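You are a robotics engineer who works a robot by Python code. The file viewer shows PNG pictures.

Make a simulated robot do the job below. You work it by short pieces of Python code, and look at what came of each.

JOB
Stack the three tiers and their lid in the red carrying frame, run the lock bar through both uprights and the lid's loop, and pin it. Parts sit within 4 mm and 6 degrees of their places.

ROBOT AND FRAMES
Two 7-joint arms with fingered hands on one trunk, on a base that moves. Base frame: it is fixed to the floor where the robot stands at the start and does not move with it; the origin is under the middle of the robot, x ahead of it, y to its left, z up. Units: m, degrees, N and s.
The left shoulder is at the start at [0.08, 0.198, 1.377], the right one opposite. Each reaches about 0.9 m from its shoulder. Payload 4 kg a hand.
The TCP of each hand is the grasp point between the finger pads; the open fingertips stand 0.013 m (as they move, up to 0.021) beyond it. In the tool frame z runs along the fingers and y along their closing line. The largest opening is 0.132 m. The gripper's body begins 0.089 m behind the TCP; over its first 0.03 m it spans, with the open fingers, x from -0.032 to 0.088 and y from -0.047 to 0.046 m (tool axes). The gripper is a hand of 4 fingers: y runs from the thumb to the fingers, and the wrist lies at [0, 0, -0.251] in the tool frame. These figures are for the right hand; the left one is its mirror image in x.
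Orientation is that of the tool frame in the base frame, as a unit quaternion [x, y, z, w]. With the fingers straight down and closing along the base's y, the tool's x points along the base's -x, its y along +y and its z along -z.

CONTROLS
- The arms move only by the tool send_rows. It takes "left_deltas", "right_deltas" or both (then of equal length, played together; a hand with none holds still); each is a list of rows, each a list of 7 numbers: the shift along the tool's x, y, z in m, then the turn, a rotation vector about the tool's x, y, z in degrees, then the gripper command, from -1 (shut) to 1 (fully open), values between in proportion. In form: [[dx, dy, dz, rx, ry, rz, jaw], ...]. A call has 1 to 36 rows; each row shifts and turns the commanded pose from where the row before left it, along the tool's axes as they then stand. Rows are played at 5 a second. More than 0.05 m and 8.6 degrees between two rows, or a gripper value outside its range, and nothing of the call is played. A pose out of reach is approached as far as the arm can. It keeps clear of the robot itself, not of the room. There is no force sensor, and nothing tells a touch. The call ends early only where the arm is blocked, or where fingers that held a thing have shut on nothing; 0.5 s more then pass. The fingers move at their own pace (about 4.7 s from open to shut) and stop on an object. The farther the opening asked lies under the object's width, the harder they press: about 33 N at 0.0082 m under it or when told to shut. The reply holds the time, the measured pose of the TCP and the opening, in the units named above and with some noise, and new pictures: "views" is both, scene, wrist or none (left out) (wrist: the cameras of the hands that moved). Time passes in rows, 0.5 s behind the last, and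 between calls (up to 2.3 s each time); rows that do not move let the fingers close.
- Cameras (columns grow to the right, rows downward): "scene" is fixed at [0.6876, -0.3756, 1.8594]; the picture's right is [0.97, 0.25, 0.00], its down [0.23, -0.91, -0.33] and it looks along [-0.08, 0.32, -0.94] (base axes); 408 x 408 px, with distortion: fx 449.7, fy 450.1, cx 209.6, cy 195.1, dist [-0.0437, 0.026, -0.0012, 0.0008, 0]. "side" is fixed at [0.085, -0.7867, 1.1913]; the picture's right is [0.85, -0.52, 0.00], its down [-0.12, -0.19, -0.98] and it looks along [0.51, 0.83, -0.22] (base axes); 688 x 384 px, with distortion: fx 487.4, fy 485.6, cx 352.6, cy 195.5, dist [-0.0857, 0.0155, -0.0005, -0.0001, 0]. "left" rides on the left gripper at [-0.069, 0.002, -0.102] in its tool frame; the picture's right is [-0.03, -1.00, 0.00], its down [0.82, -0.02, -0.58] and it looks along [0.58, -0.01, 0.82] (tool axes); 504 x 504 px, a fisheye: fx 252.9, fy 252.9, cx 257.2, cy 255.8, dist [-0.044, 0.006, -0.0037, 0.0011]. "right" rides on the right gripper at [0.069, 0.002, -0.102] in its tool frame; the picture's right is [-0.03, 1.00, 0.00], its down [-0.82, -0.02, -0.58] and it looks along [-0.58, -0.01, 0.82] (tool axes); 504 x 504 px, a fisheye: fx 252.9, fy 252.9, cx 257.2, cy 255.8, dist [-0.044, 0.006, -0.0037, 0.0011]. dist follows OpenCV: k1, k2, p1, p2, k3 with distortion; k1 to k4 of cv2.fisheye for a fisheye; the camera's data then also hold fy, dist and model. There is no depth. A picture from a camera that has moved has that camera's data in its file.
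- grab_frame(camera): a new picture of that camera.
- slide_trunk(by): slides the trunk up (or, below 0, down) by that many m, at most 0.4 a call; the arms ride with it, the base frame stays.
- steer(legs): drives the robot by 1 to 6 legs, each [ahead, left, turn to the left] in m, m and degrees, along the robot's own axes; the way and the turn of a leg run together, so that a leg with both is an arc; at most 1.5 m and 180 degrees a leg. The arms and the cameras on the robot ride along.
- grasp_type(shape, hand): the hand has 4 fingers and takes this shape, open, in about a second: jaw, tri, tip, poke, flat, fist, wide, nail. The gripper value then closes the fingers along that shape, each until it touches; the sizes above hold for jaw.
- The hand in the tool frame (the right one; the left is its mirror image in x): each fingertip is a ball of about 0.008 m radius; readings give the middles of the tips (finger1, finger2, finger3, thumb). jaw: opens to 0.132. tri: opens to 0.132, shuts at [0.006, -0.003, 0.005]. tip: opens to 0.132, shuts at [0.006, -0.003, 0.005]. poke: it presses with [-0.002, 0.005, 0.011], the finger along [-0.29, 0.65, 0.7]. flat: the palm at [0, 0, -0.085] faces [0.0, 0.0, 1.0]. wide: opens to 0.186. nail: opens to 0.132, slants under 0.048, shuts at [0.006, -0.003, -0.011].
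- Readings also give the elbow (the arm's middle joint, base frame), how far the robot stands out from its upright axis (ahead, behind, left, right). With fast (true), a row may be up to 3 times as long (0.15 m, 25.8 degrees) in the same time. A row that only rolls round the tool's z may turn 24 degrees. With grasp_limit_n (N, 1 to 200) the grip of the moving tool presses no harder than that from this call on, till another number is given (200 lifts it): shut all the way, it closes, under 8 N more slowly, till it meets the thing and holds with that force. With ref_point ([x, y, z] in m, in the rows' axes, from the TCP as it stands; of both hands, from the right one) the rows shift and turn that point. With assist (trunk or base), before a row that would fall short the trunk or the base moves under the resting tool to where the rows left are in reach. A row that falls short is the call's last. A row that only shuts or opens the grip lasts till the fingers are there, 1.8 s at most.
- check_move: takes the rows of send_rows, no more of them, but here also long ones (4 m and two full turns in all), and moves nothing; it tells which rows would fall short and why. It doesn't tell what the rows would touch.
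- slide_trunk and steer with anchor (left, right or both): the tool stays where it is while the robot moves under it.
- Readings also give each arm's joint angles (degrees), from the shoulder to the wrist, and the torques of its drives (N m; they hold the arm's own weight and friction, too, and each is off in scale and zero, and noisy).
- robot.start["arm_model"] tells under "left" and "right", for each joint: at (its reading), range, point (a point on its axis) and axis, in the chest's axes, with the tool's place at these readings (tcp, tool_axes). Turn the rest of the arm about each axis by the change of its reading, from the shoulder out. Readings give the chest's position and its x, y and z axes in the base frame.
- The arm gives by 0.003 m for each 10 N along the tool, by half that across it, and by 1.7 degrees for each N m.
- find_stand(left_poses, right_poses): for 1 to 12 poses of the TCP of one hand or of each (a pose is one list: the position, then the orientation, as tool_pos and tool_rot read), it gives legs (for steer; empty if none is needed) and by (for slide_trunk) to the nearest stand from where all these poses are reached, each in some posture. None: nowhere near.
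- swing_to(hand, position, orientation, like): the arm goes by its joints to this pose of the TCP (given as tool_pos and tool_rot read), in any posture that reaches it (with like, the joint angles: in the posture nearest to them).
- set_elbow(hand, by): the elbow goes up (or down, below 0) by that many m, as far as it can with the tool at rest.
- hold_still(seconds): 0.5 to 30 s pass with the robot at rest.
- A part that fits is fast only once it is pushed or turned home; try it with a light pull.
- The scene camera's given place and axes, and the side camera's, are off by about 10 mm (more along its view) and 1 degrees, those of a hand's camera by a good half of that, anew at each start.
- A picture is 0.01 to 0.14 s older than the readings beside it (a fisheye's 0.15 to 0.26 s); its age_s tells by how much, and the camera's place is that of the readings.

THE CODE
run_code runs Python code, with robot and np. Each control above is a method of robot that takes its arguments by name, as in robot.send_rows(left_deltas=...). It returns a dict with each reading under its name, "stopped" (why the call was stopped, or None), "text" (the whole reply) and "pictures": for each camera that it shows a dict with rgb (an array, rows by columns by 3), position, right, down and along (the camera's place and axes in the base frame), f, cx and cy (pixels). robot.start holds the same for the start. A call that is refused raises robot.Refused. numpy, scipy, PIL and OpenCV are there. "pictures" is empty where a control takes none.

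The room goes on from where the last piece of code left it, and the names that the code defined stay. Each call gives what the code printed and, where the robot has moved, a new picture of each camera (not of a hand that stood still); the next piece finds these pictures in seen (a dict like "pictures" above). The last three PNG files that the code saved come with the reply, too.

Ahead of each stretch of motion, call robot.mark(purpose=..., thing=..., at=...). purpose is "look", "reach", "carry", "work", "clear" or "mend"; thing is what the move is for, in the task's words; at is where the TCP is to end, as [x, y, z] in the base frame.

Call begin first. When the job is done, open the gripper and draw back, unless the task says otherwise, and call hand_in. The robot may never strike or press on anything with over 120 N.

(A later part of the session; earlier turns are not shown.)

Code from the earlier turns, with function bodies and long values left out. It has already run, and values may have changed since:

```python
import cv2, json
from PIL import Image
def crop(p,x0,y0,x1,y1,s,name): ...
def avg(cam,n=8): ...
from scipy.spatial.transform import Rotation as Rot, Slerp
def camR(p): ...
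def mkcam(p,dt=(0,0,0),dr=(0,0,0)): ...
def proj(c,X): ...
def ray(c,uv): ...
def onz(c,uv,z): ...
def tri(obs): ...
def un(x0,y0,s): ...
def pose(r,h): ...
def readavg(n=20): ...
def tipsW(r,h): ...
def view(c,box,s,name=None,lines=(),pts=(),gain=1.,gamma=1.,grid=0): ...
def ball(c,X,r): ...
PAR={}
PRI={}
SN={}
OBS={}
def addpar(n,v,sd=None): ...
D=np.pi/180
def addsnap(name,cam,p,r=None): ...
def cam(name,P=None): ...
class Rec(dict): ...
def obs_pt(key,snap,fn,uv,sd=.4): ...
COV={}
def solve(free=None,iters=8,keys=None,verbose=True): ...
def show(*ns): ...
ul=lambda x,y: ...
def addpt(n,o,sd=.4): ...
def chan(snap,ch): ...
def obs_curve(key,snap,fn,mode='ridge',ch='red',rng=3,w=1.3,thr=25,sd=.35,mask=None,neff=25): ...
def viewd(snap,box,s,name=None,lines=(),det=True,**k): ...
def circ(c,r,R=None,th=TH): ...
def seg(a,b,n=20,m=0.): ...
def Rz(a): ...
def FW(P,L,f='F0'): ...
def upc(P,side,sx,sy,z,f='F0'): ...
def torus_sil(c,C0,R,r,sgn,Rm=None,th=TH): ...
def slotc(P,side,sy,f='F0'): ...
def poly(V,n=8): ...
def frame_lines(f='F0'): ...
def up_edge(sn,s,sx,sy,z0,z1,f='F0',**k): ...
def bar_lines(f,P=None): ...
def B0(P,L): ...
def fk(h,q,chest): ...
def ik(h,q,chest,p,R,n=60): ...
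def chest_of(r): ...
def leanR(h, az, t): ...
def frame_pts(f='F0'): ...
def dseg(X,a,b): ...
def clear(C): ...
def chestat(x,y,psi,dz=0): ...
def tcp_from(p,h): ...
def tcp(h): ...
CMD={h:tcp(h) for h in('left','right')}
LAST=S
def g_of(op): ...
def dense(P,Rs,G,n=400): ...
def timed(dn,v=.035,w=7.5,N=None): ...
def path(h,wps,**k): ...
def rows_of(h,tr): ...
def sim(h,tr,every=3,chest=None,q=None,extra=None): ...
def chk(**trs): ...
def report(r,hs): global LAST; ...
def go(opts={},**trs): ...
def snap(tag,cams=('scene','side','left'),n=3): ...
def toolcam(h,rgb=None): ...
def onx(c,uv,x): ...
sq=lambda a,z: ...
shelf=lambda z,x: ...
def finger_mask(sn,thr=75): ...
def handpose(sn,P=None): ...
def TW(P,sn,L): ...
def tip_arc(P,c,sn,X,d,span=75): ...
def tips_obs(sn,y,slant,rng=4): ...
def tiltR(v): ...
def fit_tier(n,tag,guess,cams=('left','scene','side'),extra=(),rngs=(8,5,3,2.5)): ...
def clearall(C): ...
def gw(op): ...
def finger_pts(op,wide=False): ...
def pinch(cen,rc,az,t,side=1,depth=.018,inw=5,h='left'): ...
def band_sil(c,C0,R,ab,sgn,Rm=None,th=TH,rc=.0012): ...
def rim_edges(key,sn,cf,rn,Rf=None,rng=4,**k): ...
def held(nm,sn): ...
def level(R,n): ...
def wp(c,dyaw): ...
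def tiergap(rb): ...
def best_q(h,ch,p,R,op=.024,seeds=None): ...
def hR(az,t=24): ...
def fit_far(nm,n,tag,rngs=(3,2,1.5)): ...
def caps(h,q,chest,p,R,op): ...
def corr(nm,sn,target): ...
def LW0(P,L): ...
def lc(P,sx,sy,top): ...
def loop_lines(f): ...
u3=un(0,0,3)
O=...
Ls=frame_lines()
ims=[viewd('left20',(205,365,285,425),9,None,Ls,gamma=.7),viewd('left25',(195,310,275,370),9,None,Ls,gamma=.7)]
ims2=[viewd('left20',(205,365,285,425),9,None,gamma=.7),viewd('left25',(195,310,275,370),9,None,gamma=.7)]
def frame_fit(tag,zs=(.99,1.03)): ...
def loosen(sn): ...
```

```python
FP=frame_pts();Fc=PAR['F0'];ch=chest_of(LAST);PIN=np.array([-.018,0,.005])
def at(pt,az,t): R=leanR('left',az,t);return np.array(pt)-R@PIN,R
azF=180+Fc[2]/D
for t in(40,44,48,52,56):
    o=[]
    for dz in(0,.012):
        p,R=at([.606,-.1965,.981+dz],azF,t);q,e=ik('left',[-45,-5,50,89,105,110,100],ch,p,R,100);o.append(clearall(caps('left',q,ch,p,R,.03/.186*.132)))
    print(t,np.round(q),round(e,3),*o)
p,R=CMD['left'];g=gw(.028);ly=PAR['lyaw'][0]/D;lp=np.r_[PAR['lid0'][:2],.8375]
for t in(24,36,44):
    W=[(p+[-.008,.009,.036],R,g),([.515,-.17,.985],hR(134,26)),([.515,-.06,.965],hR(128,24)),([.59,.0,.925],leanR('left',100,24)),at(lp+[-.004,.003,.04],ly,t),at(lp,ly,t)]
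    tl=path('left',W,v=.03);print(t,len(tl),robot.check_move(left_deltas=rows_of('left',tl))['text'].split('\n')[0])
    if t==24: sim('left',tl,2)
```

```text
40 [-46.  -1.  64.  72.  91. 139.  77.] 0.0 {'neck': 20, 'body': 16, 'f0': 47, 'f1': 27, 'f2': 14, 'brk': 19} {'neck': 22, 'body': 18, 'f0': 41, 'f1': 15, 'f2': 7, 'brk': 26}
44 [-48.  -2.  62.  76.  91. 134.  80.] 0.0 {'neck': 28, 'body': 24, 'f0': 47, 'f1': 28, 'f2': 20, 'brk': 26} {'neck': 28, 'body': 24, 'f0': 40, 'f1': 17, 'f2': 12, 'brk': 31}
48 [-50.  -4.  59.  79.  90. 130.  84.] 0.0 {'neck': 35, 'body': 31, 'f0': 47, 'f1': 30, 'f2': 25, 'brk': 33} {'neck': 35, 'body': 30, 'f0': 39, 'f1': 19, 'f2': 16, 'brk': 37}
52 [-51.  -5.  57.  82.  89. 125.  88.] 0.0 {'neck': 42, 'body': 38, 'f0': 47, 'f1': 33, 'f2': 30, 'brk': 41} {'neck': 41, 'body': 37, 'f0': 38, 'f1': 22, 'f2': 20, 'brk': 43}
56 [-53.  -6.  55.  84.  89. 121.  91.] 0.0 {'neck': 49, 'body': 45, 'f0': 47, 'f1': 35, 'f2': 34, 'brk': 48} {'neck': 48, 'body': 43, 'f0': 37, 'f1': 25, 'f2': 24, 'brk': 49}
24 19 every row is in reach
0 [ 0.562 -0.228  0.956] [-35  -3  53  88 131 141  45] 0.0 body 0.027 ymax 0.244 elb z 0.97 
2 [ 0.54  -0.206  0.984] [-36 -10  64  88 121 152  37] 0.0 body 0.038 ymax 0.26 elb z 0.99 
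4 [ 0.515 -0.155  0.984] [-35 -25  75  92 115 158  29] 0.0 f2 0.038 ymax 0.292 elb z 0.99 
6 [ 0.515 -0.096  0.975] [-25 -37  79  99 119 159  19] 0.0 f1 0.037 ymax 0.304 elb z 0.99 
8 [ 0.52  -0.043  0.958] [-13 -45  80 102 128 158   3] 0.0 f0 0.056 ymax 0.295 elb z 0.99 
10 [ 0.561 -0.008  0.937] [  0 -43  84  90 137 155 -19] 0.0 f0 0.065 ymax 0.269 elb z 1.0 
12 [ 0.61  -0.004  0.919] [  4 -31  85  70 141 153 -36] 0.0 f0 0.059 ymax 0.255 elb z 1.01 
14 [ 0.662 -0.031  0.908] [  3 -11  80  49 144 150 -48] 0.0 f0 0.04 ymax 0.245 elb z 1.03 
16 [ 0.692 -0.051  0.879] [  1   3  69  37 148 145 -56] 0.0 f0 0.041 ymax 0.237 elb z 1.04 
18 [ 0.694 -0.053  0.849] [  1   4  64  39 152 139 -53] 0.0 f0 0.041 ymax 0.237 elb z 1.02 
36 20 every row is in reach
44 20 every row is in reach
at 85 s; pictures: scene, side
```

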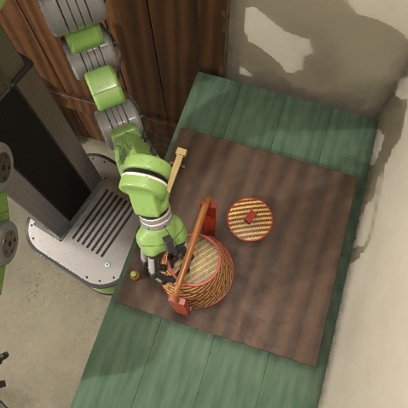

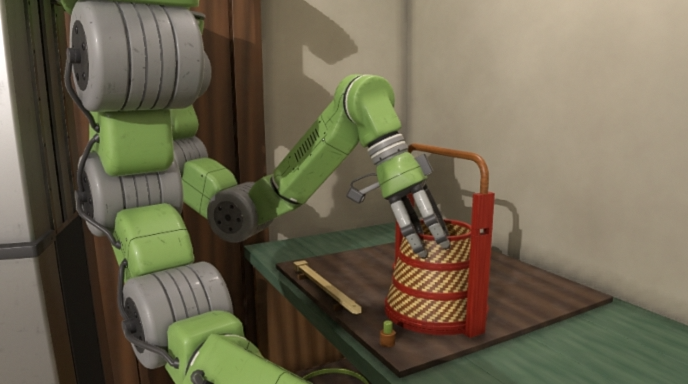

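```python
def feas(p,R,dz=0):
    c2=(ch[0]+[0,0,dz],ch[1]);o=[]
    for s in([0,20,0,90,150,140,-20],[0,-10,45,80,150,140,0],[0,-30,85,50,150,140,0]):
        q,e=ik('left',s,c2,p,R,80);o.append((round(e,3),np.round(q).astype(int).tolist()))
    return min(o)
for t in(42,45,48):
    print(t,feas(*at(lp,ly,t)),feas(*at(lp,ly,t),-.03),feas(*at(lp,ly,t),-.06))
for t in(45,48):
    W=[(p+[-.008,.009,.036],R,g),([.515,-.17,.985],hR(134,26)),([.515,-.06,.965],hR(125,26)),([.59,.0,.925],leanR('left',95,32)),at(lp+[-.004,.003,.04],ly,t),at(lp,ly,t)]
    tl=path('left',W,v=.06,w=12)
    W2=[at(lp+[-.003,.003,.035],ly,t),at([.66,.0,.93],85,t),at([.59,.01,.97],120,t),at([.52,-.06,.99],155,t),at([.51,-.16,.995],172,t),at([.55,-.194,.995],azF,t),at([.606,-.1965,.993],azF,t)]
    sv=CMD['left'];CMD['left']=tl[-1][:2];tl2=path('left',W2,v=.05,w=9);CMD['left']=sv
    print(t,len(tl),len(tl2),robot.check_move(left_deltas=rows_of('left',tl+tl2))['text'].split('\n')[0])
    if t==45: sim('left',tl+tl2,1)
```

```text
42 (np.float64(0.0), [9, 29, 4, 80, 155, 161, -66]) (np.float64(0.099), [2, 8, 78, 17, 150, 140, -57]) (np.float64(0.099), [2, 10, 86, 7, 150, 140, -57])
45 (np.float64(0.115), [2, 9, 69, 24, 150, 140, -58]) (np.float64(0.115), [2, 10, 78, 14, 150, 140, -58]) (np.float64(0.115), [2, 12, 86, 4, 150, 140, -58])
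48 (np.float64(0.13), [3, 10, 70, 20, 150, 140, -60]) (np.float64(0.13), [3, 12, 79, 10, 150, 140, -60]) (np.float64(0.13), [3, 14, 85, 2, 150, 140, -59])
45 12 17 every row is in reach
0 [ 0.561 -0.227  0.964] [-35  -3  54  88 129 143  43] 0.0 body 0.023 ymax 0.244 elb z 0.98 
1 [ 0.542 -0.208  0.984] [-36  -9  63  88 121 151  37] 0.0 body 0.035 ymax 0.258 elb z 0.99 
2 [ 0.515 -0.162  0.985] [-36 -23  74  92 115 157  30] 0.0 f2 0.041 ymax 0.289 elb z 0.99 
3 [ 0.515 -0.106  0.977] [-26 -34  77 100 120 158  20] 0.0 f1 0.035 ymax 0.301 elb z 0.98 
4 [ 0.515 -0.055  0.963] [-14 -43  76 106 129 157   7] 0.0 f0 0.052 ymax 0.295 elb z 0.98 
5 [ 0.535 -0.024  0.949] [ -2 -43  75 103 140 155 -10] 0.0 f0 0.058 ymax 0.273 elb z 0.98 
6 [ 0.57  -0.004  0.933] [  7 -39  77  91 148 154 -27] 0.0 f0 0.066 ymax 0.253 elb z 0.98 
7 [ 0.606 -0.003  0.92 ] [ 11 -29  76  76 153 154 -40] 0.0 f0 0.063 ymax 0.245 elb z 0.99 
8 [ 0.652 -0.022  0.912] [ 11 -12  70  59 160 152 -49] 0.0 f0 0.049 ymax 0.24 elb z 1.0 
9 [ 0.687 -0.042  0.9  ] [ 10   8  51  53 161 155 -60] 0.0 f0 0.046 ymax 0.237 elb z 1.0 
10 [ 0.695 -0.047  0.872] [ 10  17  32  61 162 156 -64] 0.0 f0 0.048 ymax 0.237 elb z 0.98 
11 [ 0.696 -0.048  0.854] [ 10  24  15  72 162 156 -64] 0.0 f0 0.048 ymax 0.237 elb z 0.96 
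12 [ 0.695 -0.047  0.87 ] [ 10  23  17  72 158 161 -67] 0.0 f0 0.055 ymax 0.237 elb z 0.96 
13 [ 0.69  -0.042  0.9  ] [ 11  13  39  62 158 161 -64] 0.0 f0 0.054 ymax 0.237 elb z 0.98 
14 [ 0.674 -0.021  0.93 ] [ 14   1  52  67 160 161 -55] 0.0 f0 0.059 ymax 0.237 elb z 0.98 
15 [ 0.655 -0.008  0.95 ] [ 16  -6  54  79 161 161 -44] 0.0 f0 0.063 ymax 0.238 elb z 0.97 
16 [ 0.64  -0.004  0.962] [ 17  -7  47  96 162 160 -33] 0.0 f0 0.064 ymax 0.239 elb z 0.95 
17 [ 0.623 -0.     0.973] [ 17 -10  43 109 162 157 -21] 0.0 f0 0.066 ymax 0.239 elb z 0.93 
18 [0.606 0.002 0.981] [ 15 -14  42 119 160 154  -9] 0.0 f0 0.067 ymax 0.238 elb z 0.93 
19 [0.589 0.001 0.988] [ 12 -19  41 128 156 150   2] 0.0 f0 0.066 ymax 0.241 elb z 0.92 
20 [ 0.569 -0.008  0.995] [  3 -23  39 136 148 146  15] 0.0 f0 0.06 ymax 0.252 elb z 0.92 
21 [ 0.549 -0.026  1.   ] [-13 -25  40 141 132 143  29] 0.0 f0 0.053 ymax 0.272 elb z 0.92 
22 [ 0.534 -0.049  1.004] [-32 -27  44 138 111 143  41] 0.0 f0 0.05 ymax 0.294 elb z 0.92 
23 [ 0.526 -0.078  1.008] [-46 -26  50 128  92 146  50] 0.0 f0 0.045 ymax 0.302 elb z 0.93 
24 [ 0.521 -0.126  1.01 ] [-56 -19  55 113  77 151  57] 0.0 f0 0.052 ymax 0.29 elb z 0.95 
25 [ 0.524 -0.173  1.011] [-60  -9  55  97  68 153  63] 0.0 f1 0.07 ymax 0.262 elb z 0.97 
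26 [ 0.566 -0.195  1.011] [-55   2  48  92  74 149  68] 0.0 f1 0.047 ymax 0.237 elb z 0.97 
27 [ 0.599 -0.197  1.01 ] [-51   6  44  92  80 144  70] 0.0 f2 0.024 ymax 0.237 elb z 0.97 
28 [ 0.615 -0.197  1.009] [-48   8  42  91  84 141  71] 0.0 f2 0.013 ymax 0.237 elb z 0.97 
48 12 17 every row is in reach
at 85 s; pictures: scene, side
```

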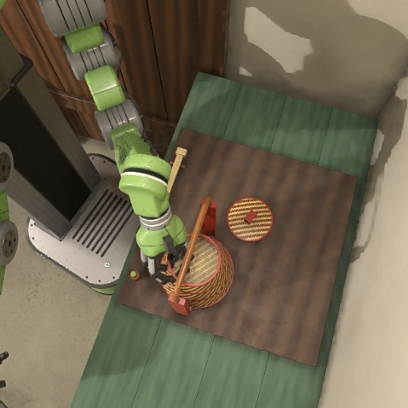

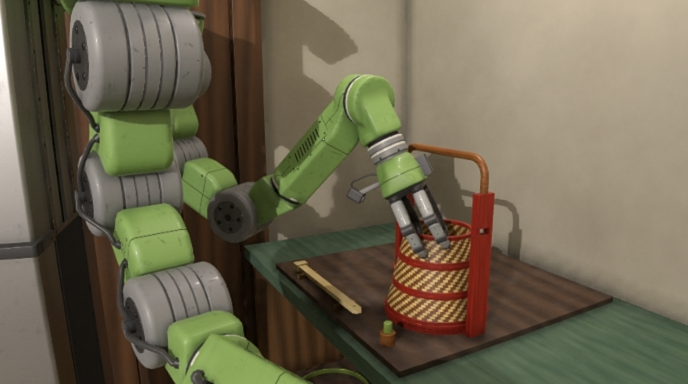

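```python
t=45;p,R=CMD['left'];g=gw(.028)
robot.mark(purpose='clear',thing='small tier',at=p.tolist())
r=go(left=[(p,R,g)])
if r['left_opening']>.023:
    W=[(p+[-.006,.009,.036],R,g),([.515,-.17,.988],hR(134,27)),([.515,-.06,.965],hR(125,27)),([.59,.0,.925],leanR('left',95,32)),(*at(lp+[-.003,.002,.03],ly,t),gw(.034))]
    robot.mark(purpose='reach',thing='lid',at=at(lp,ly,t)[0].tolist())
    r=go(left=path('left',W,v=.028))
snap(26);addpar('Sp',PAR['S_25']);fit_far('Sp','S',26)
viewd('left26',(100,60,420,330),4,'a.png',loop_lines(LW0),gamma=.7);
```

```text
t 86.7 stopped None chest [0.1351, -0.0011, 1.2214]
left tcp [ 0.5626 -0.2299  0.9481] err mm [-0.3 -0.9  2.3] deg [-0.23 -0.28 -0.18] read [0.5614, -0.2313, 0.9484] open 0.0293 
 q [-34.8, -3.0, 51.0, 89.5, 131.9, 139.4, 46.2] tau [0.63, 8.92, 8.71, 4.05, -0.36, -0.33, 0.02] 
 tips [[-0.0181, 0.0225, 0.005], [0.0179, 0.022, 0.0054], [0.0181, -0.0224, 0.0047], [-0.018, -0.0204, 0.0036]]
t 91.1 stopped None chest [0.1382, -0.001, 1.2186]
left tcp [ 0.6922 -0.0469  0.8833] err mm [-0.5 -0.9 -0.5] deg [-0.26  0.   -0.03] read [0.6912, -0.0478, 0.8838] open 0.0333 
 q [10.3, 9.9, 51.0, 46.8, 164.9, 151.9, -62.2] tau [0.35, 14.29, 11.27, 6.28, 0.75, 0.47, 0.08] 
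 tips [[-0.0185, 0.0255, 0.0061], [0.0183, 0.025, 0.005], [0.0185, -0.0245, 0.0058], [-0.0179, -0.0254, 0.0051]]
Sp [ 0.6053 -0.1951  0.9578] [-0.1173  0.0035]
at 91 s; pictures: scene, left, side, a.png
```

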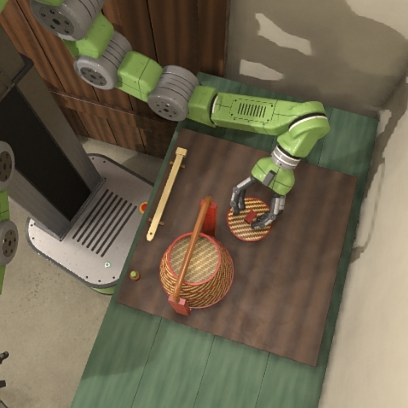

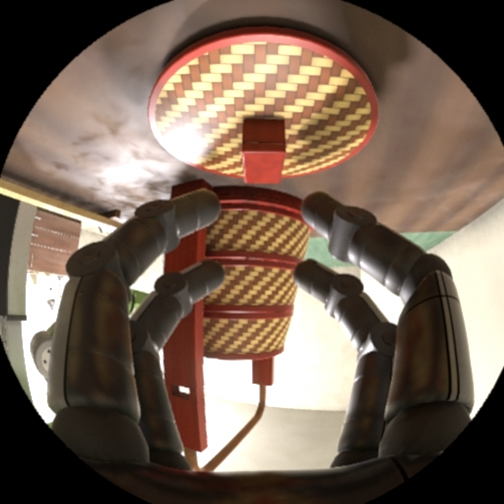

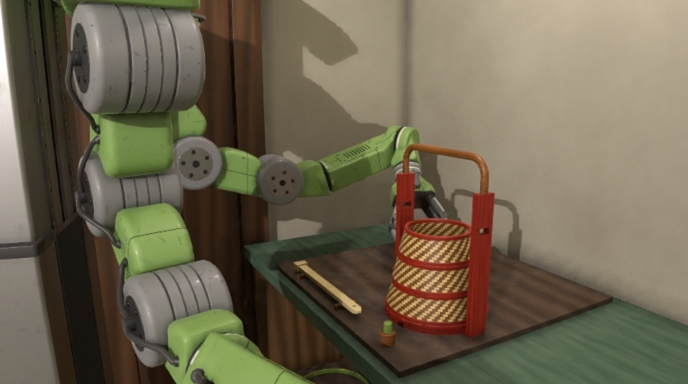

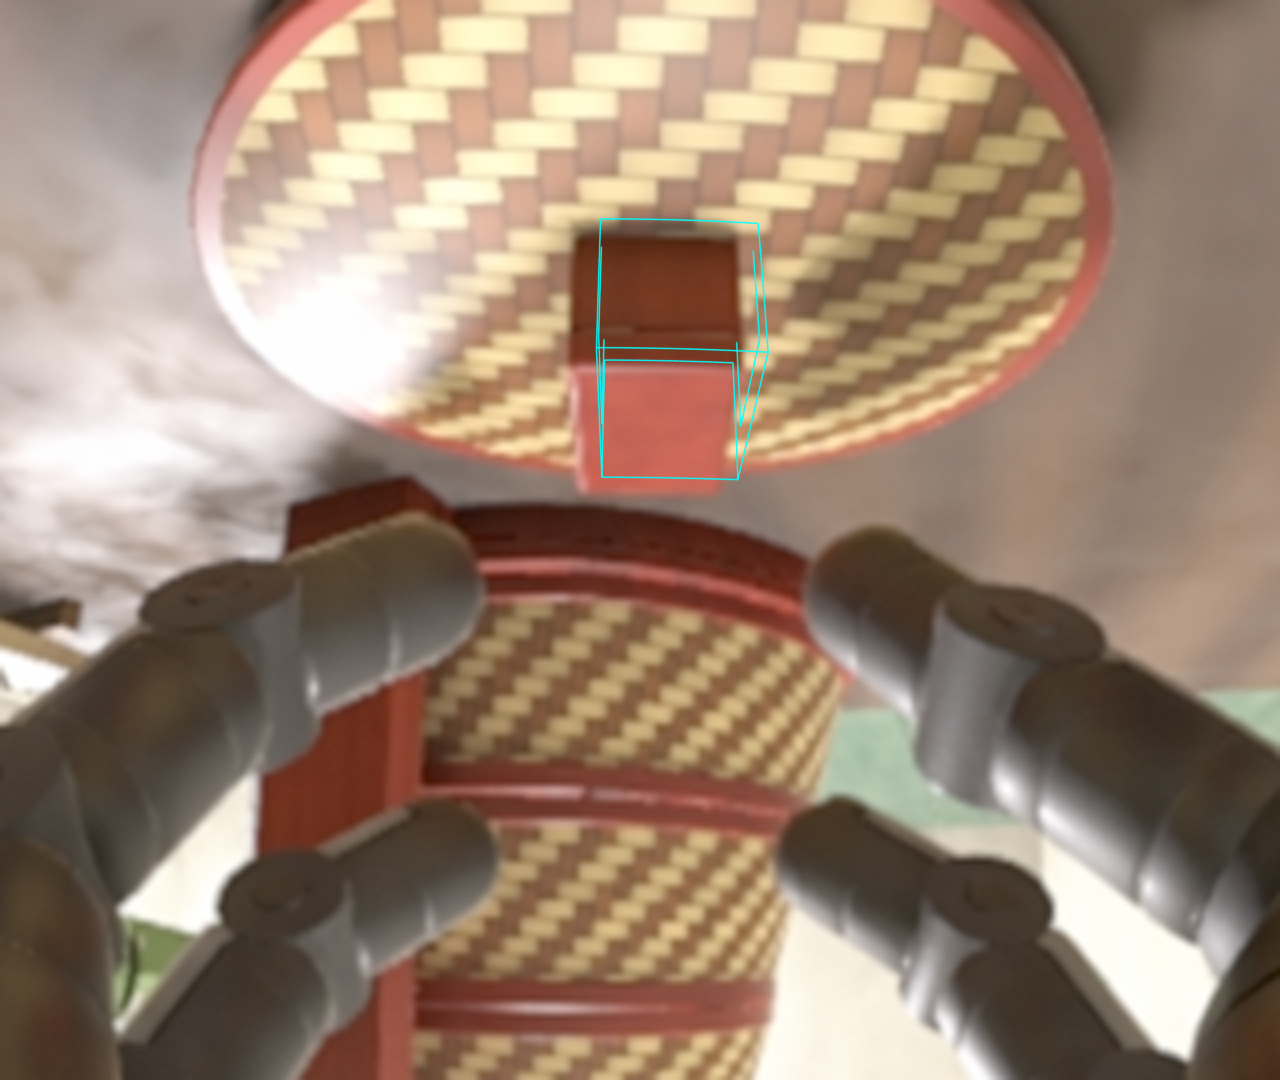

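```python
sn='left26';loosen(sn);u=un(100,60,4)
for k,q in {(1,1,1):(569,366),(1,-1,1):(743,368),(-1,1,1):(578,493),(-1,-1,1):(721,496),(1,1,0):(574,237),(1,-1,0):(736,239)}.items(): obs_pt(f'loop{k}_{sn}',sn,lambda P,k=k:LW0(P,lc(P,*k)),u(*q),.5)
solve(free=['n_'+sn])
m=finger_mask(sn)
for it in range(2):
    obs_curve('lid_'+sn,sn,lambda P,c:band_sil(c,P['lid0'],P['rlid'][0],[.003,P['lband'][1]],1),mode='up',rng=3,thr=18,sd=.5,neff=15)
    mm=lambda X,q,c:(q[:,1]>330)
    up_edge(sn,1,1,-1,.85,1.03,rng=4,thr=25,mask=lambda X,q,c:q[:,1]>362,sd=.5,ch='G')
    up_edge(sn,-1,1,-1,.995,1.033,rng=4,thr=25,sd=.6,ch='G');up_edge(sn,-1,-1,1,.995,1.033,rng=4,thr=25,sd=.6,ch='G')
    solve()
show('lid0','loopd','n_left26','F0','cam_left');print(PAR['lyaw']/D)
hp,hRm=handpose(sn);e=hp-CMD['left'][0];print(e,Rot.from_matrix(hRm@CMD['left'][1].T).as_rotvec()/D)
viewd('left26',(100,10,420,480),3,'a.png',loop_lines(LW0)+frame_lines(),gamma=.7);
ly=PAR['lyaw'][0]/D;lp=np.r_[PAR['lid0'][:2],PAR['lid0'][2]+.0178]
pg,Rg=at(lp-e,ly,t);tl=path('left',[(pg+[0,0,.016],Rg),(pg,Rg,gw(.03))],v=.01);chk(left=tl)
```

```text
iters 4 rms 0.8166666666666665 worst [('loop(-1, -1, 1)_left26', 1.5), ('loop(1, 1, 0)_left26', 1.0), ('loop(-1, 1, 1)_left26', 0.9), ('loop(1, -1, 0)_left26', 0.6), ('loop(1, -1, 1)_left26', 0.5), ('loop(1, 1, 1)_left26', 0.4)]
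iters 4 rms 0.5709677419354838 worst [('hole_left14', 3.6), ('tipe0_left3', 2.7), ('loop(1, -1, 1)_left18', 2.5), ('loop(-1, -1, 0)_left18', 2.5), ('loop(1, 1, 1)_left23', 2.5), ('rimS1_left1', 2.1), ('up-111_right0', 1.9), ('loop(1, -1, 1)_left13', 1.9)]
iters 2 rms 0.5706451612903226 worst [('hole_left14', 3.6), ('tipe0_left3', 2.7), ('loop(1, 1, 1)_left23', 2.6), ('loop(1, -1, 1)_left18', 2.5), ('loop(-1, -1, 0)_left18', 2.5), ('rimS1_left1', 2.1), ('up-111_right0', 1.9), ('loop(1, -1, 1)_left13', 1.9)]
lid0 [ 0.699  -0.0396  0.8203] +- [0.0003 0.0003 0.0003]
loopd [0.0293 0.0172 0.0259 0.0081 0.005  0.005 ] +- [ 0.0002  0.0001  0.0002  0.0003 31.6228 31.6228]
n_left26 [ 0.0023 -0.0009 -0.0017  0.0008  0.0009 -0.0007] +- [0.0004 0.0004 0.0004 0.0028 0.0021 0.0017]
F0 [ 0.6065 -0.1953 -0.0438] +- [0.0002 0.0003 0.0013]
cam_left [ 0.0002 -0.0009  0.0139 -0.006  -0.0075  0.0114] +- [0.0002 0.0002 0.0002 0.0016 0.0018 0.0007]
[67.3657]
[ 0.0025 -0.     -0.0012] [-0.2029  0.0174  0.0287]
every row is in reach
left fingertips at the last pose, as now bent (base frame): [[0.673, -0.032, 0.84], [0.663, -0.055, 0.866], [0.709, -0.075, 0.865], [0.719, -0.051, 0.84]]
at 91 s; pictures: scene, side, a.png
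```

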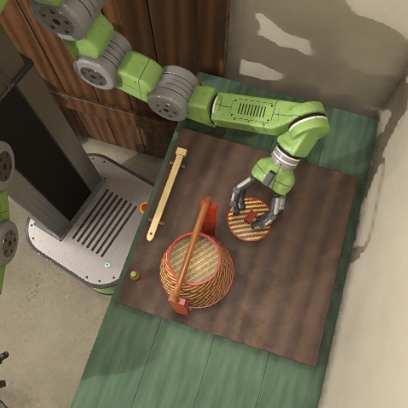

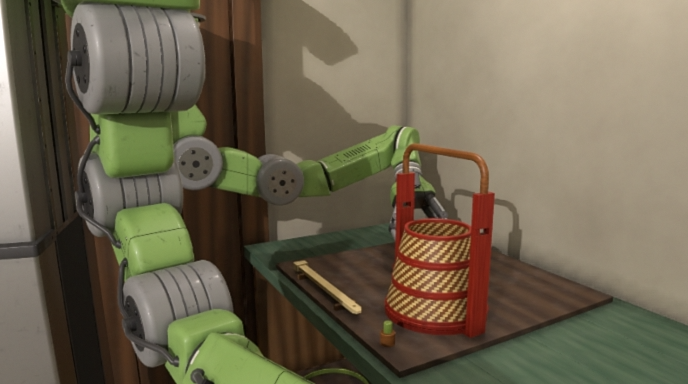

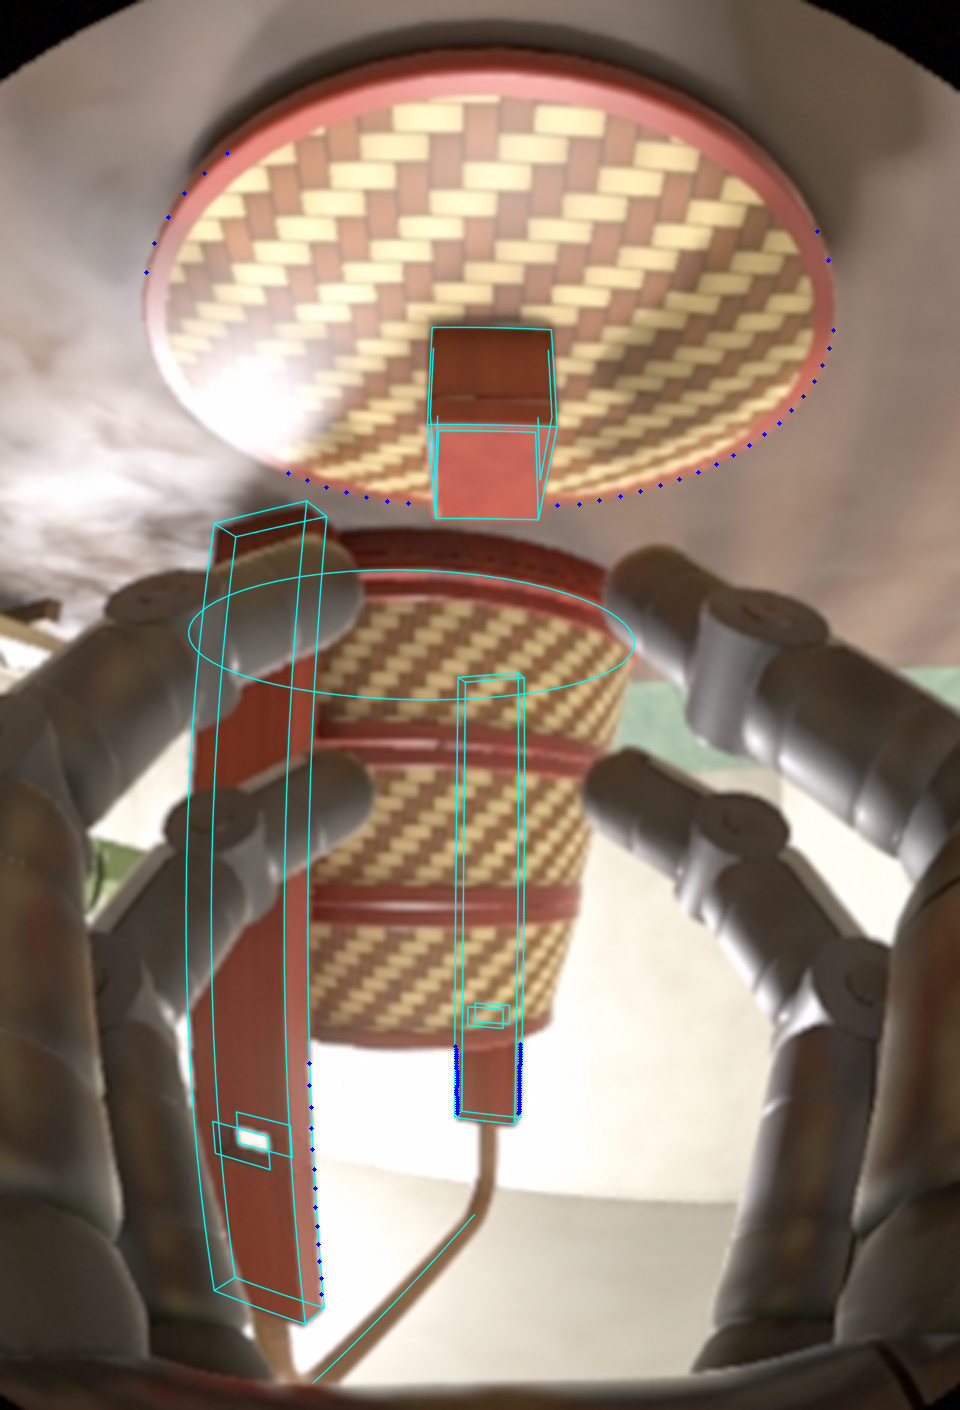

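```python
r=go(left=tl);snap(27)
addpar('lid_27',np.r_[PAR['lid0'],0,0,PAR['lyaw']])
def LWf(nm): return lambda P,L:np.array(L)@(tiltR(P[nm][3:5])@Rz(P[nm][5])).T+P[nm][:3]
loosen('left27');PAR['n_left27'][:]=PAR['n_left26']
viewd('left27',(100,80,420,330),4,'a.png',loop_lines(LW0),gamma=.7);
```

```text
t 92.4 stopped None chest [0.1384, -0.001, 1.2186]
left tcp [ 0.6941 -0.0496  0.8556] err mm [ 1.  -1.5 -0. ] deg [-0.29 -0.06 -0.13] read [0.6937, -0.0502, 0.8558] open 0.0306 
 q [10.0, 15.2, 33.9, 59.1, 164.9, 151.9, -61.8] tau [0.03, 14.26, 11.01, 6.37, 0.66, 0.5, 0.08] 
 tips [[-0.0176, 0.0245, 0.0051], [0.018, 0.023, 0.005], [0.0183, -0.0231, 0.0064], [-0.0188, -0.0237, 0.0044]]
at 92 s; pictures: scene, left, side, a.png
```

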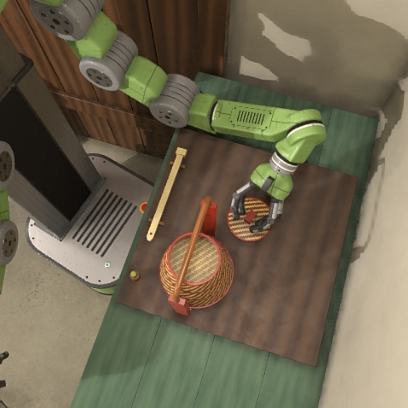

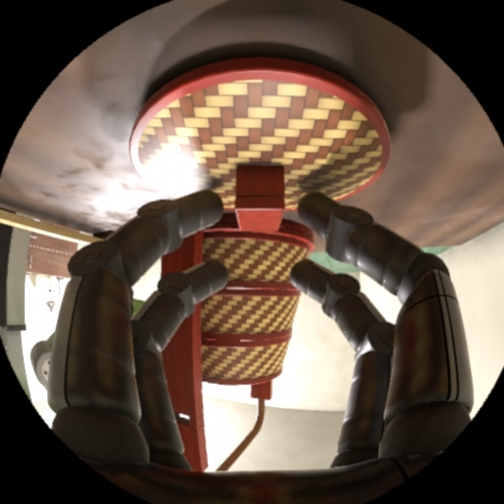

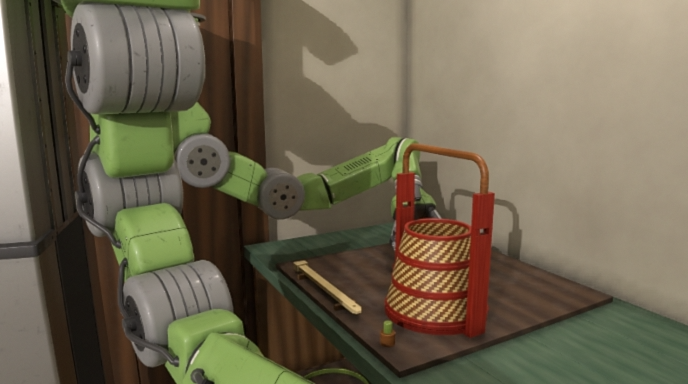

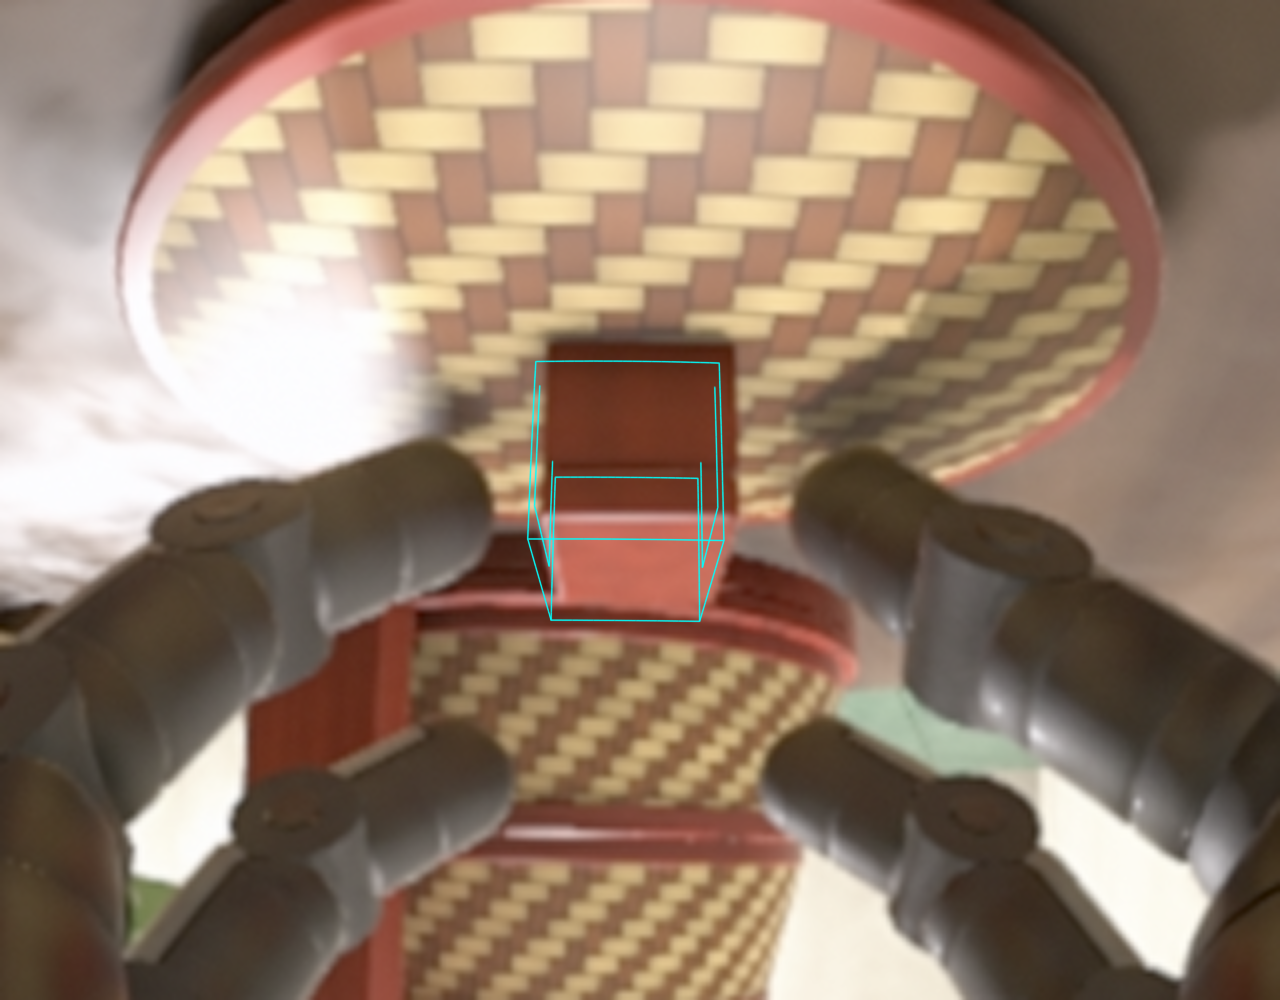

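```python
sn='left27';u=un(100,80,4)
for k,q in {(1,1,1):(540,516),(1,-1,1):(739,518),(-1,1,1):(562,604),(-1,-1,1):(714,606),(1,1,0):(547,342),(1,-1,0):(733,344)}.items(): obs_pt(f'loop{k}_{sn}',sn,lambda P,k=k:LW0(P,lc(P,*k)),u(*q),.5 if k[0]==1 else 1.5)
solve(free=['n_'+sn])
for it in range(2):
    obs_curve('lid_'+sn,sn,lambda P,c:band_sil(c,P['lid0'],P['rlid'][0],[.003,P['lband'][1]],1),mode='up',rng=3,thr=12,sd=.5,neff=15,mask=lambda X,q,c:q[:,1]<195)
    solve(free=['n_'+sn])
X=TW(PAR,sn,PIN);print('pinch in lid frame',(X-PAR['lid0'])@Rz(PAR['lyaw'][0]),COV['n_'+sn])
```

```text
iters 2 rms 0.45 worst [('loop(1, 1, 1)_left27', 0.6), ('loop(1, 1, 0)_left27', 0.6), ('loop(1, -1, 1)_left27', 0.5), ('loop(1, -1, 0)_left27', 0.5), ('loop(-1, -1, 1)_left27', 0.4), ('loop(-1, 1, 1)_left27', 0.1)]
iters 3 rms 0.9285714285714286 worst [('loop(1, -1, 0)_left27', 2.0), ('loop(1, 1, 0)_left27', 1.3), ('lid_left27', 1.2), ('loop(1, -1, 1)_left27', 1.0), ('loop(-1, -1, 1)_left27', 0.5), ('loop(1, 1, 1)_left27', 0.3), ('loop(-1, 1, 1)_left27', 0.2)]
iters 1 rms 0.8714285714285716 worst [('loop(1, -1, 0)_left27', 2.0), ('loop(1, 1, 0)_left27', 1.3), ('loop(1, -1, 1)_left27', 0.9), ('lid_left27', 0.9), ('loop(-1, -1, 1)_left27', 0.6), ('loop(1, 1, 1)_left27', 0.2), ('loop(-1, 1, 1)_left27', 0.2)]
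pinch in lid frame [-0.0017 -0.0006  0.0198] [0.0004 0.0004 0.0002 0.0038 0.0043 0.0029]
at 92 s; pictures: none, as the robot has not moved
```

```python
p,R=CMD['left'];p=p+Rz(PAR['lyaw'][0])@[.001,.0004,-.0022]
r=go(dict(grasp_limit_n=25),left=[(p,R,gw(.026)),(p,R,-1.),(p,R,-1.)]);snap(28);loosen('left28')
viewd('left28',(100,40,420,330),4,'a.png',gamma=.7);
```

```text
t 94.3 stopped None chest [0.138, -0.001, 1.2186]
left tcp [ 0.6949 -0.049   0.8552] err mm [ 1.8 -2.   1.7] deg [-0.37  0.1  -0.14] read [0.6932, -0.0493, 0.8561] open 0.0056 
 q [10.2, 15.6, 33.3, 59.2, 164.9, 152.0, -62.0] tau [0.34, 12.23, 9.52, 5.72, 0.14, 0.09, 0.04] 
 tips [[-0.0181, 0.0133, 0.0037], [0.0177, 0.0058, 0.0044], [0.0178, -0.004, 0.0036], [-0.0181, -0.0107, 0.0056]]
at 94 s; pictures: scene, left, side, a.png
```

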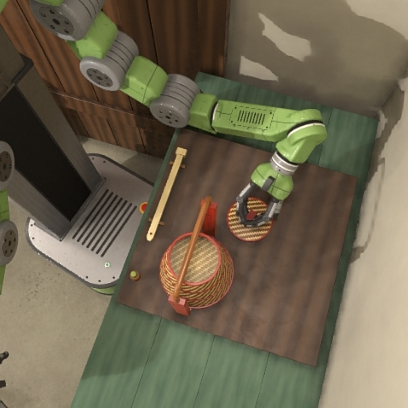

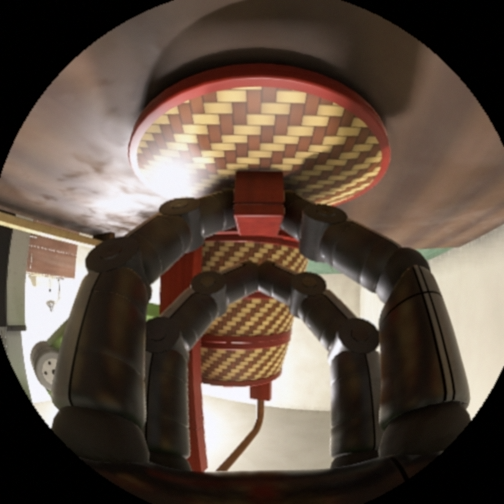

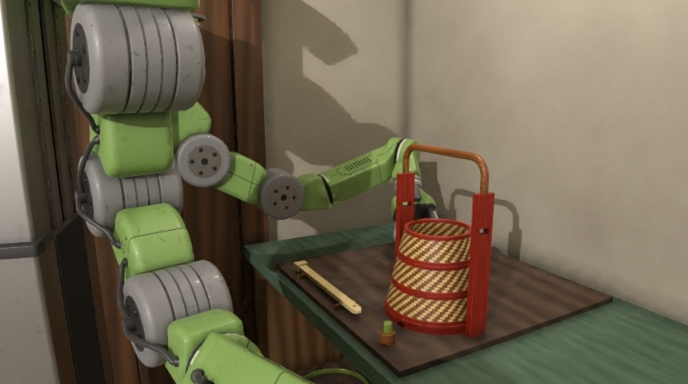

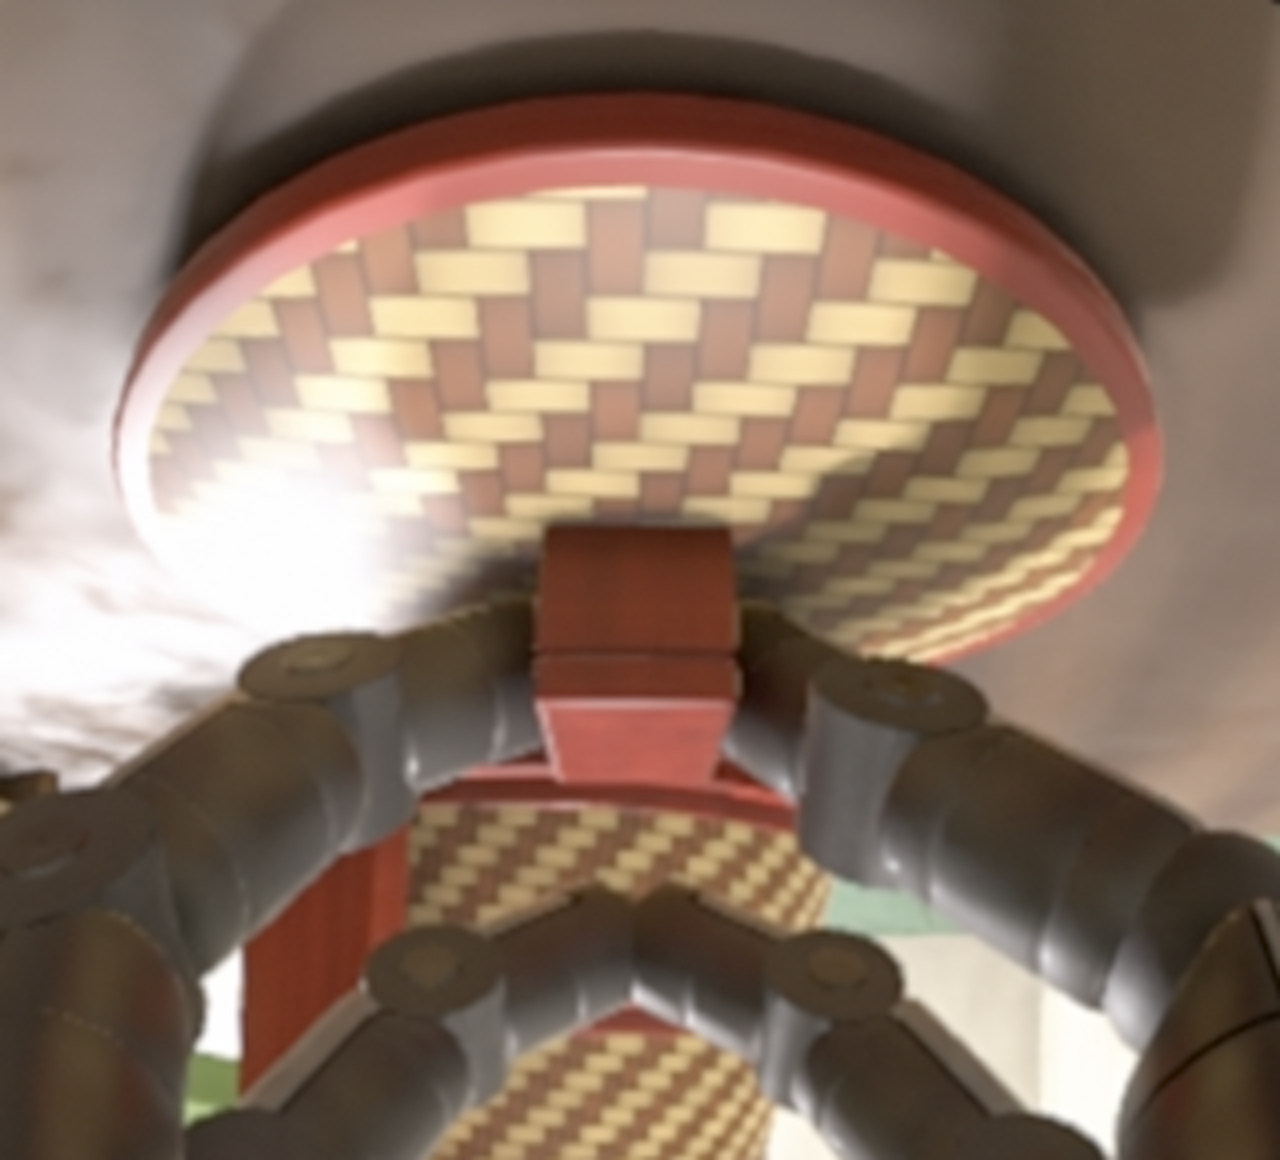

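```python
Sp=PAR['Sp'];azF=180+PAR['F0'][2]/D
robot.mark(purpose='carry',thing='lid',at=at([Sp[0],Sp[1],.982],azF,t)[0].tolist())
r=go(left=path('left',[(p+[-.002,.003,.032],)],v=.012));snap(29);loosen('left29')
viewd('left29',(100,40,420,330),4,'a.png',gamma=.7);
```

```text
t 95.8 stopped None chest [0.1385, -0.0011, 1.2186]
left tcp [ 0.6915 -0.0448  0.8873] err mm [ 0.4 -0.9  1.9] deg [-0.28 -0.01 -0.07] read [0.6909, -0.0462, 0.8868] open 0.0039 
 q [10.5, 13.9, 39.4, 58.8, 158.8, 160.4, -66.3] tau [0.49, 14.13, 11.4, 6.54, 0.72, 0.68, 0.03] 
 tips [[-0.0181, 0.0045, 0.0019], [0.0177, 0.0058, 0.0044], [0.0178, -0.004, 0.0036], [-0.0193, -0.0045, 0.0028]]
at 96 s; pictures: scene, left, side, a.png
```

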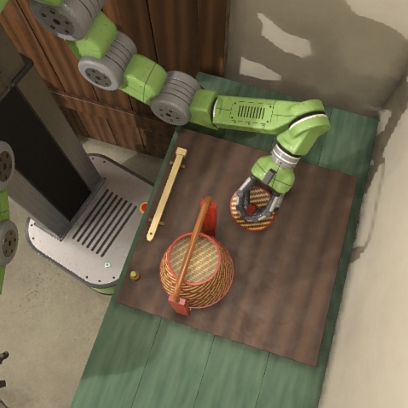

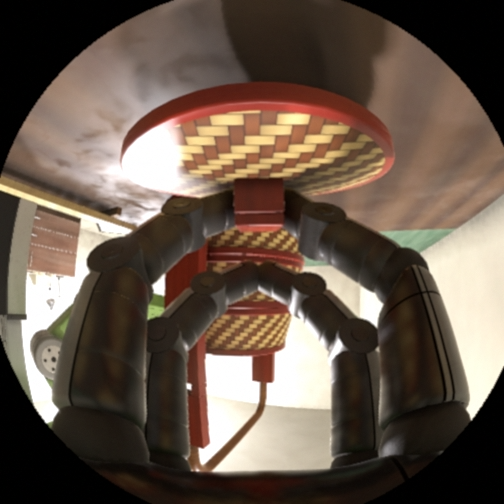

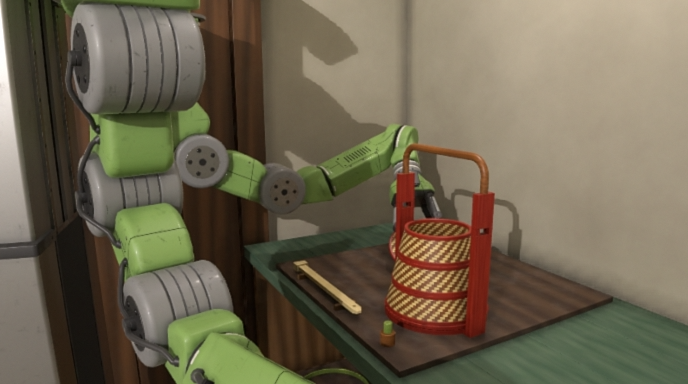

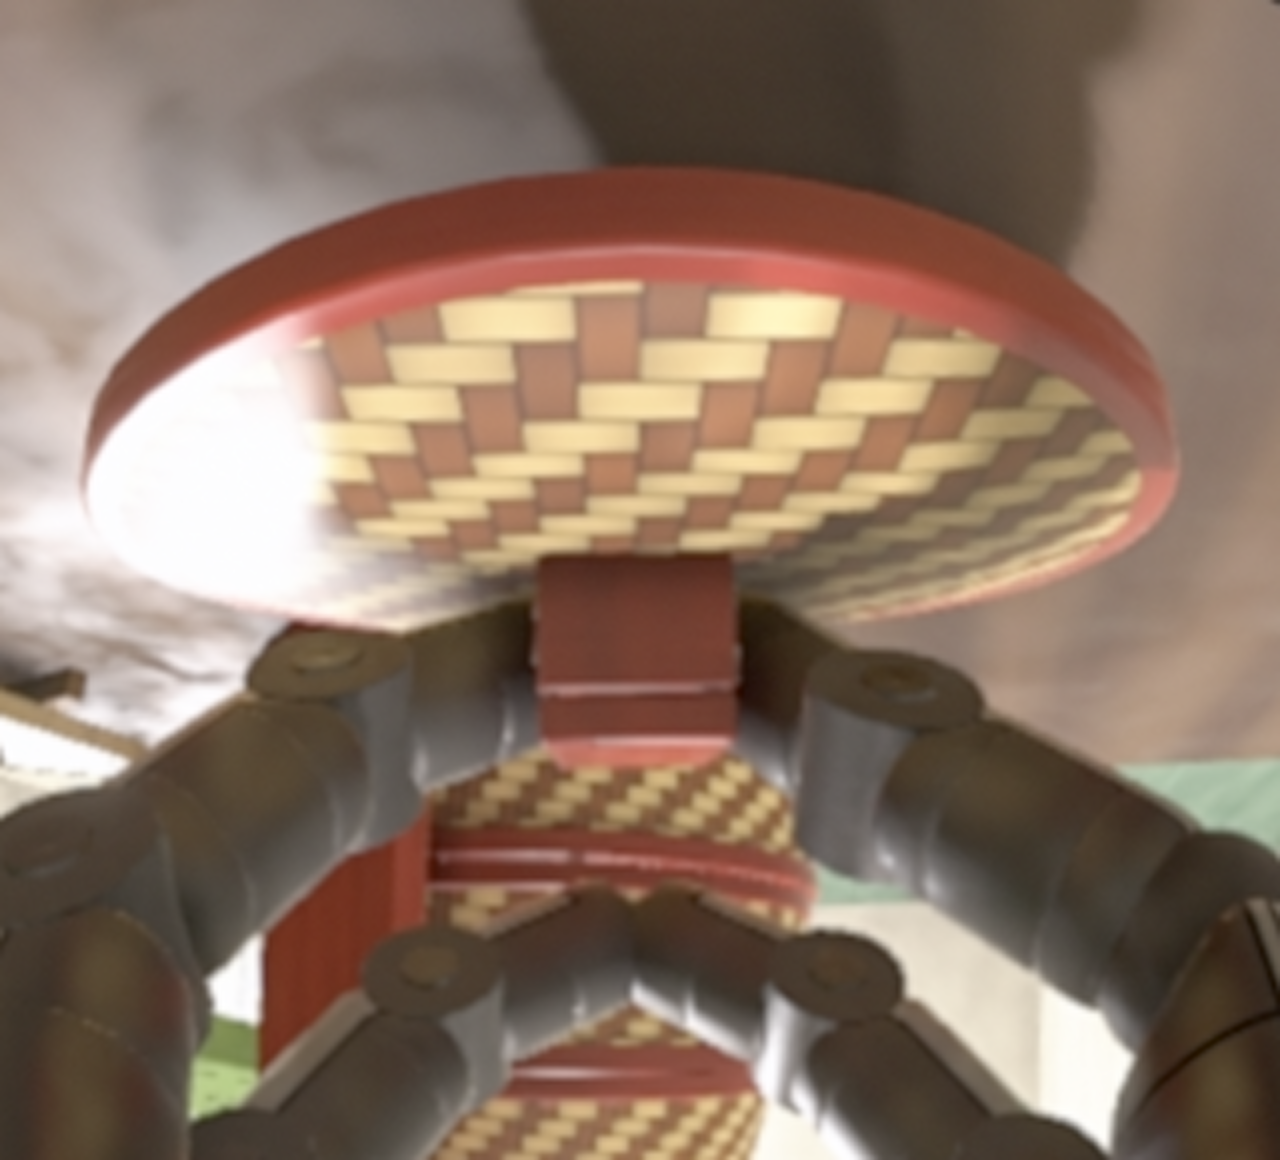

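```python
def lid_rel(P,nm):
    v=P[nm];return v[:3],cv2.Rodrigues(v[3:].copy())[0]@RL0
def LH(nm,sn): 
    def f(P,L): o,Rr=lid_rel(P,nm);return TW(P,sn,np.array(L)@Rr.T+o)
    return f
def LHR(P,nm,sn): return handpose(sn,P)[1]@lid_rel(P,nm)[1]
hp,hRm=handpose('left27');RL0=hRm.T@Rz(PAR['lyaw'][0]);o0=hRm.T@(PAR['lid0']-hp)
addpar('lh29',np.r_[o0,0,0,0]);sn='left29';u=un(100,40,4);f=LH('lh29',sn)
for k,q in {(1,1,1):(540,742),(1,-1,1):(738,739),(1,1,0):(537,557),(1,-1,0):(732,555)}.items(): obs_pt(f'loop{k}_{sn}',sn,lambda P,k=k,f=f:f(P,lc(P,*k)),u(*q),.6)
obs_pt('tmp',sn,lambda P:f(P,[.0568,0,-.003]),u(632,166),1.)
solve(free=['lh29']);OBS.pop('tmp')
def lid_edges(nm,tag,cams=('left',),rngs=(5,3,2.5),free_hand=False):
    sn0=f'left{tag}';f=LH(nm,sn0)
    for rg in rngs:
        for k in cams:
            sn=f'{k}{tag}'
            obs_curve('lid_'+sn,sn,lambda P,c:band_sil(c,f(P,[0,0,0]),P['rlid'][0],[.003,P['lband'][1]],1,LHR(P,nm,sn0)),mode='up',rng=rg if k=='left' else rg*.6,thr=14,sd=.5,neff=15,mask=(lambda X,q,c:(q[:,1]<200)&((np.abs(q[:,0]-258)>75)|(q[:,1]<160))) if k=='left' else None)
        solve(free=[nm]+(['n_'+sn0] if free_hand else []),verbose=False)
    Rw=LHR(PAR,nm,sn0);o,Rr=lid_rel(PAR,nm)
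    print(nm,'centre',f(PAR,[0,0,0]),'normal',Rw[:,2],'yaw',np.arctan2(Rw[1,0],Rw[0,0])/D,'rel rot',PAR[nm][3:]/D,'pinch in lid',Rr.T@(np.array([-.018,0,.0025])-o),'sd',COV[nm][3:]/D)
lid_edges('lh29',29)
viewd('left29',(100,40,420,330),4,'a.png',loop_lines(f),gamma=.7);
```

```text
iters 6 rms 1.0799999999999998 worst [('loop(1, 1, 0)_left29', 1.8), ('loop(1, -1, 0)_left29', 1.3), ('loop(1, -1, 1)_left29', 1.1), ('loop(1, 1, 1)_left29', 0.9), ('tmp', 0.3)]
lh29 centre [ 0.6947 -0.0323  0.8542] normal [-0.023  -0.1836  0.9827] yaw 66.24477502040415 rel rot [ -2.1189 -10.3845  -0.9891] pinch in lid [ 0.0015 -0.0009  0.0186] sd [0.7223 0.2241 0.6608]
at 96 s; pictures: a.png
```

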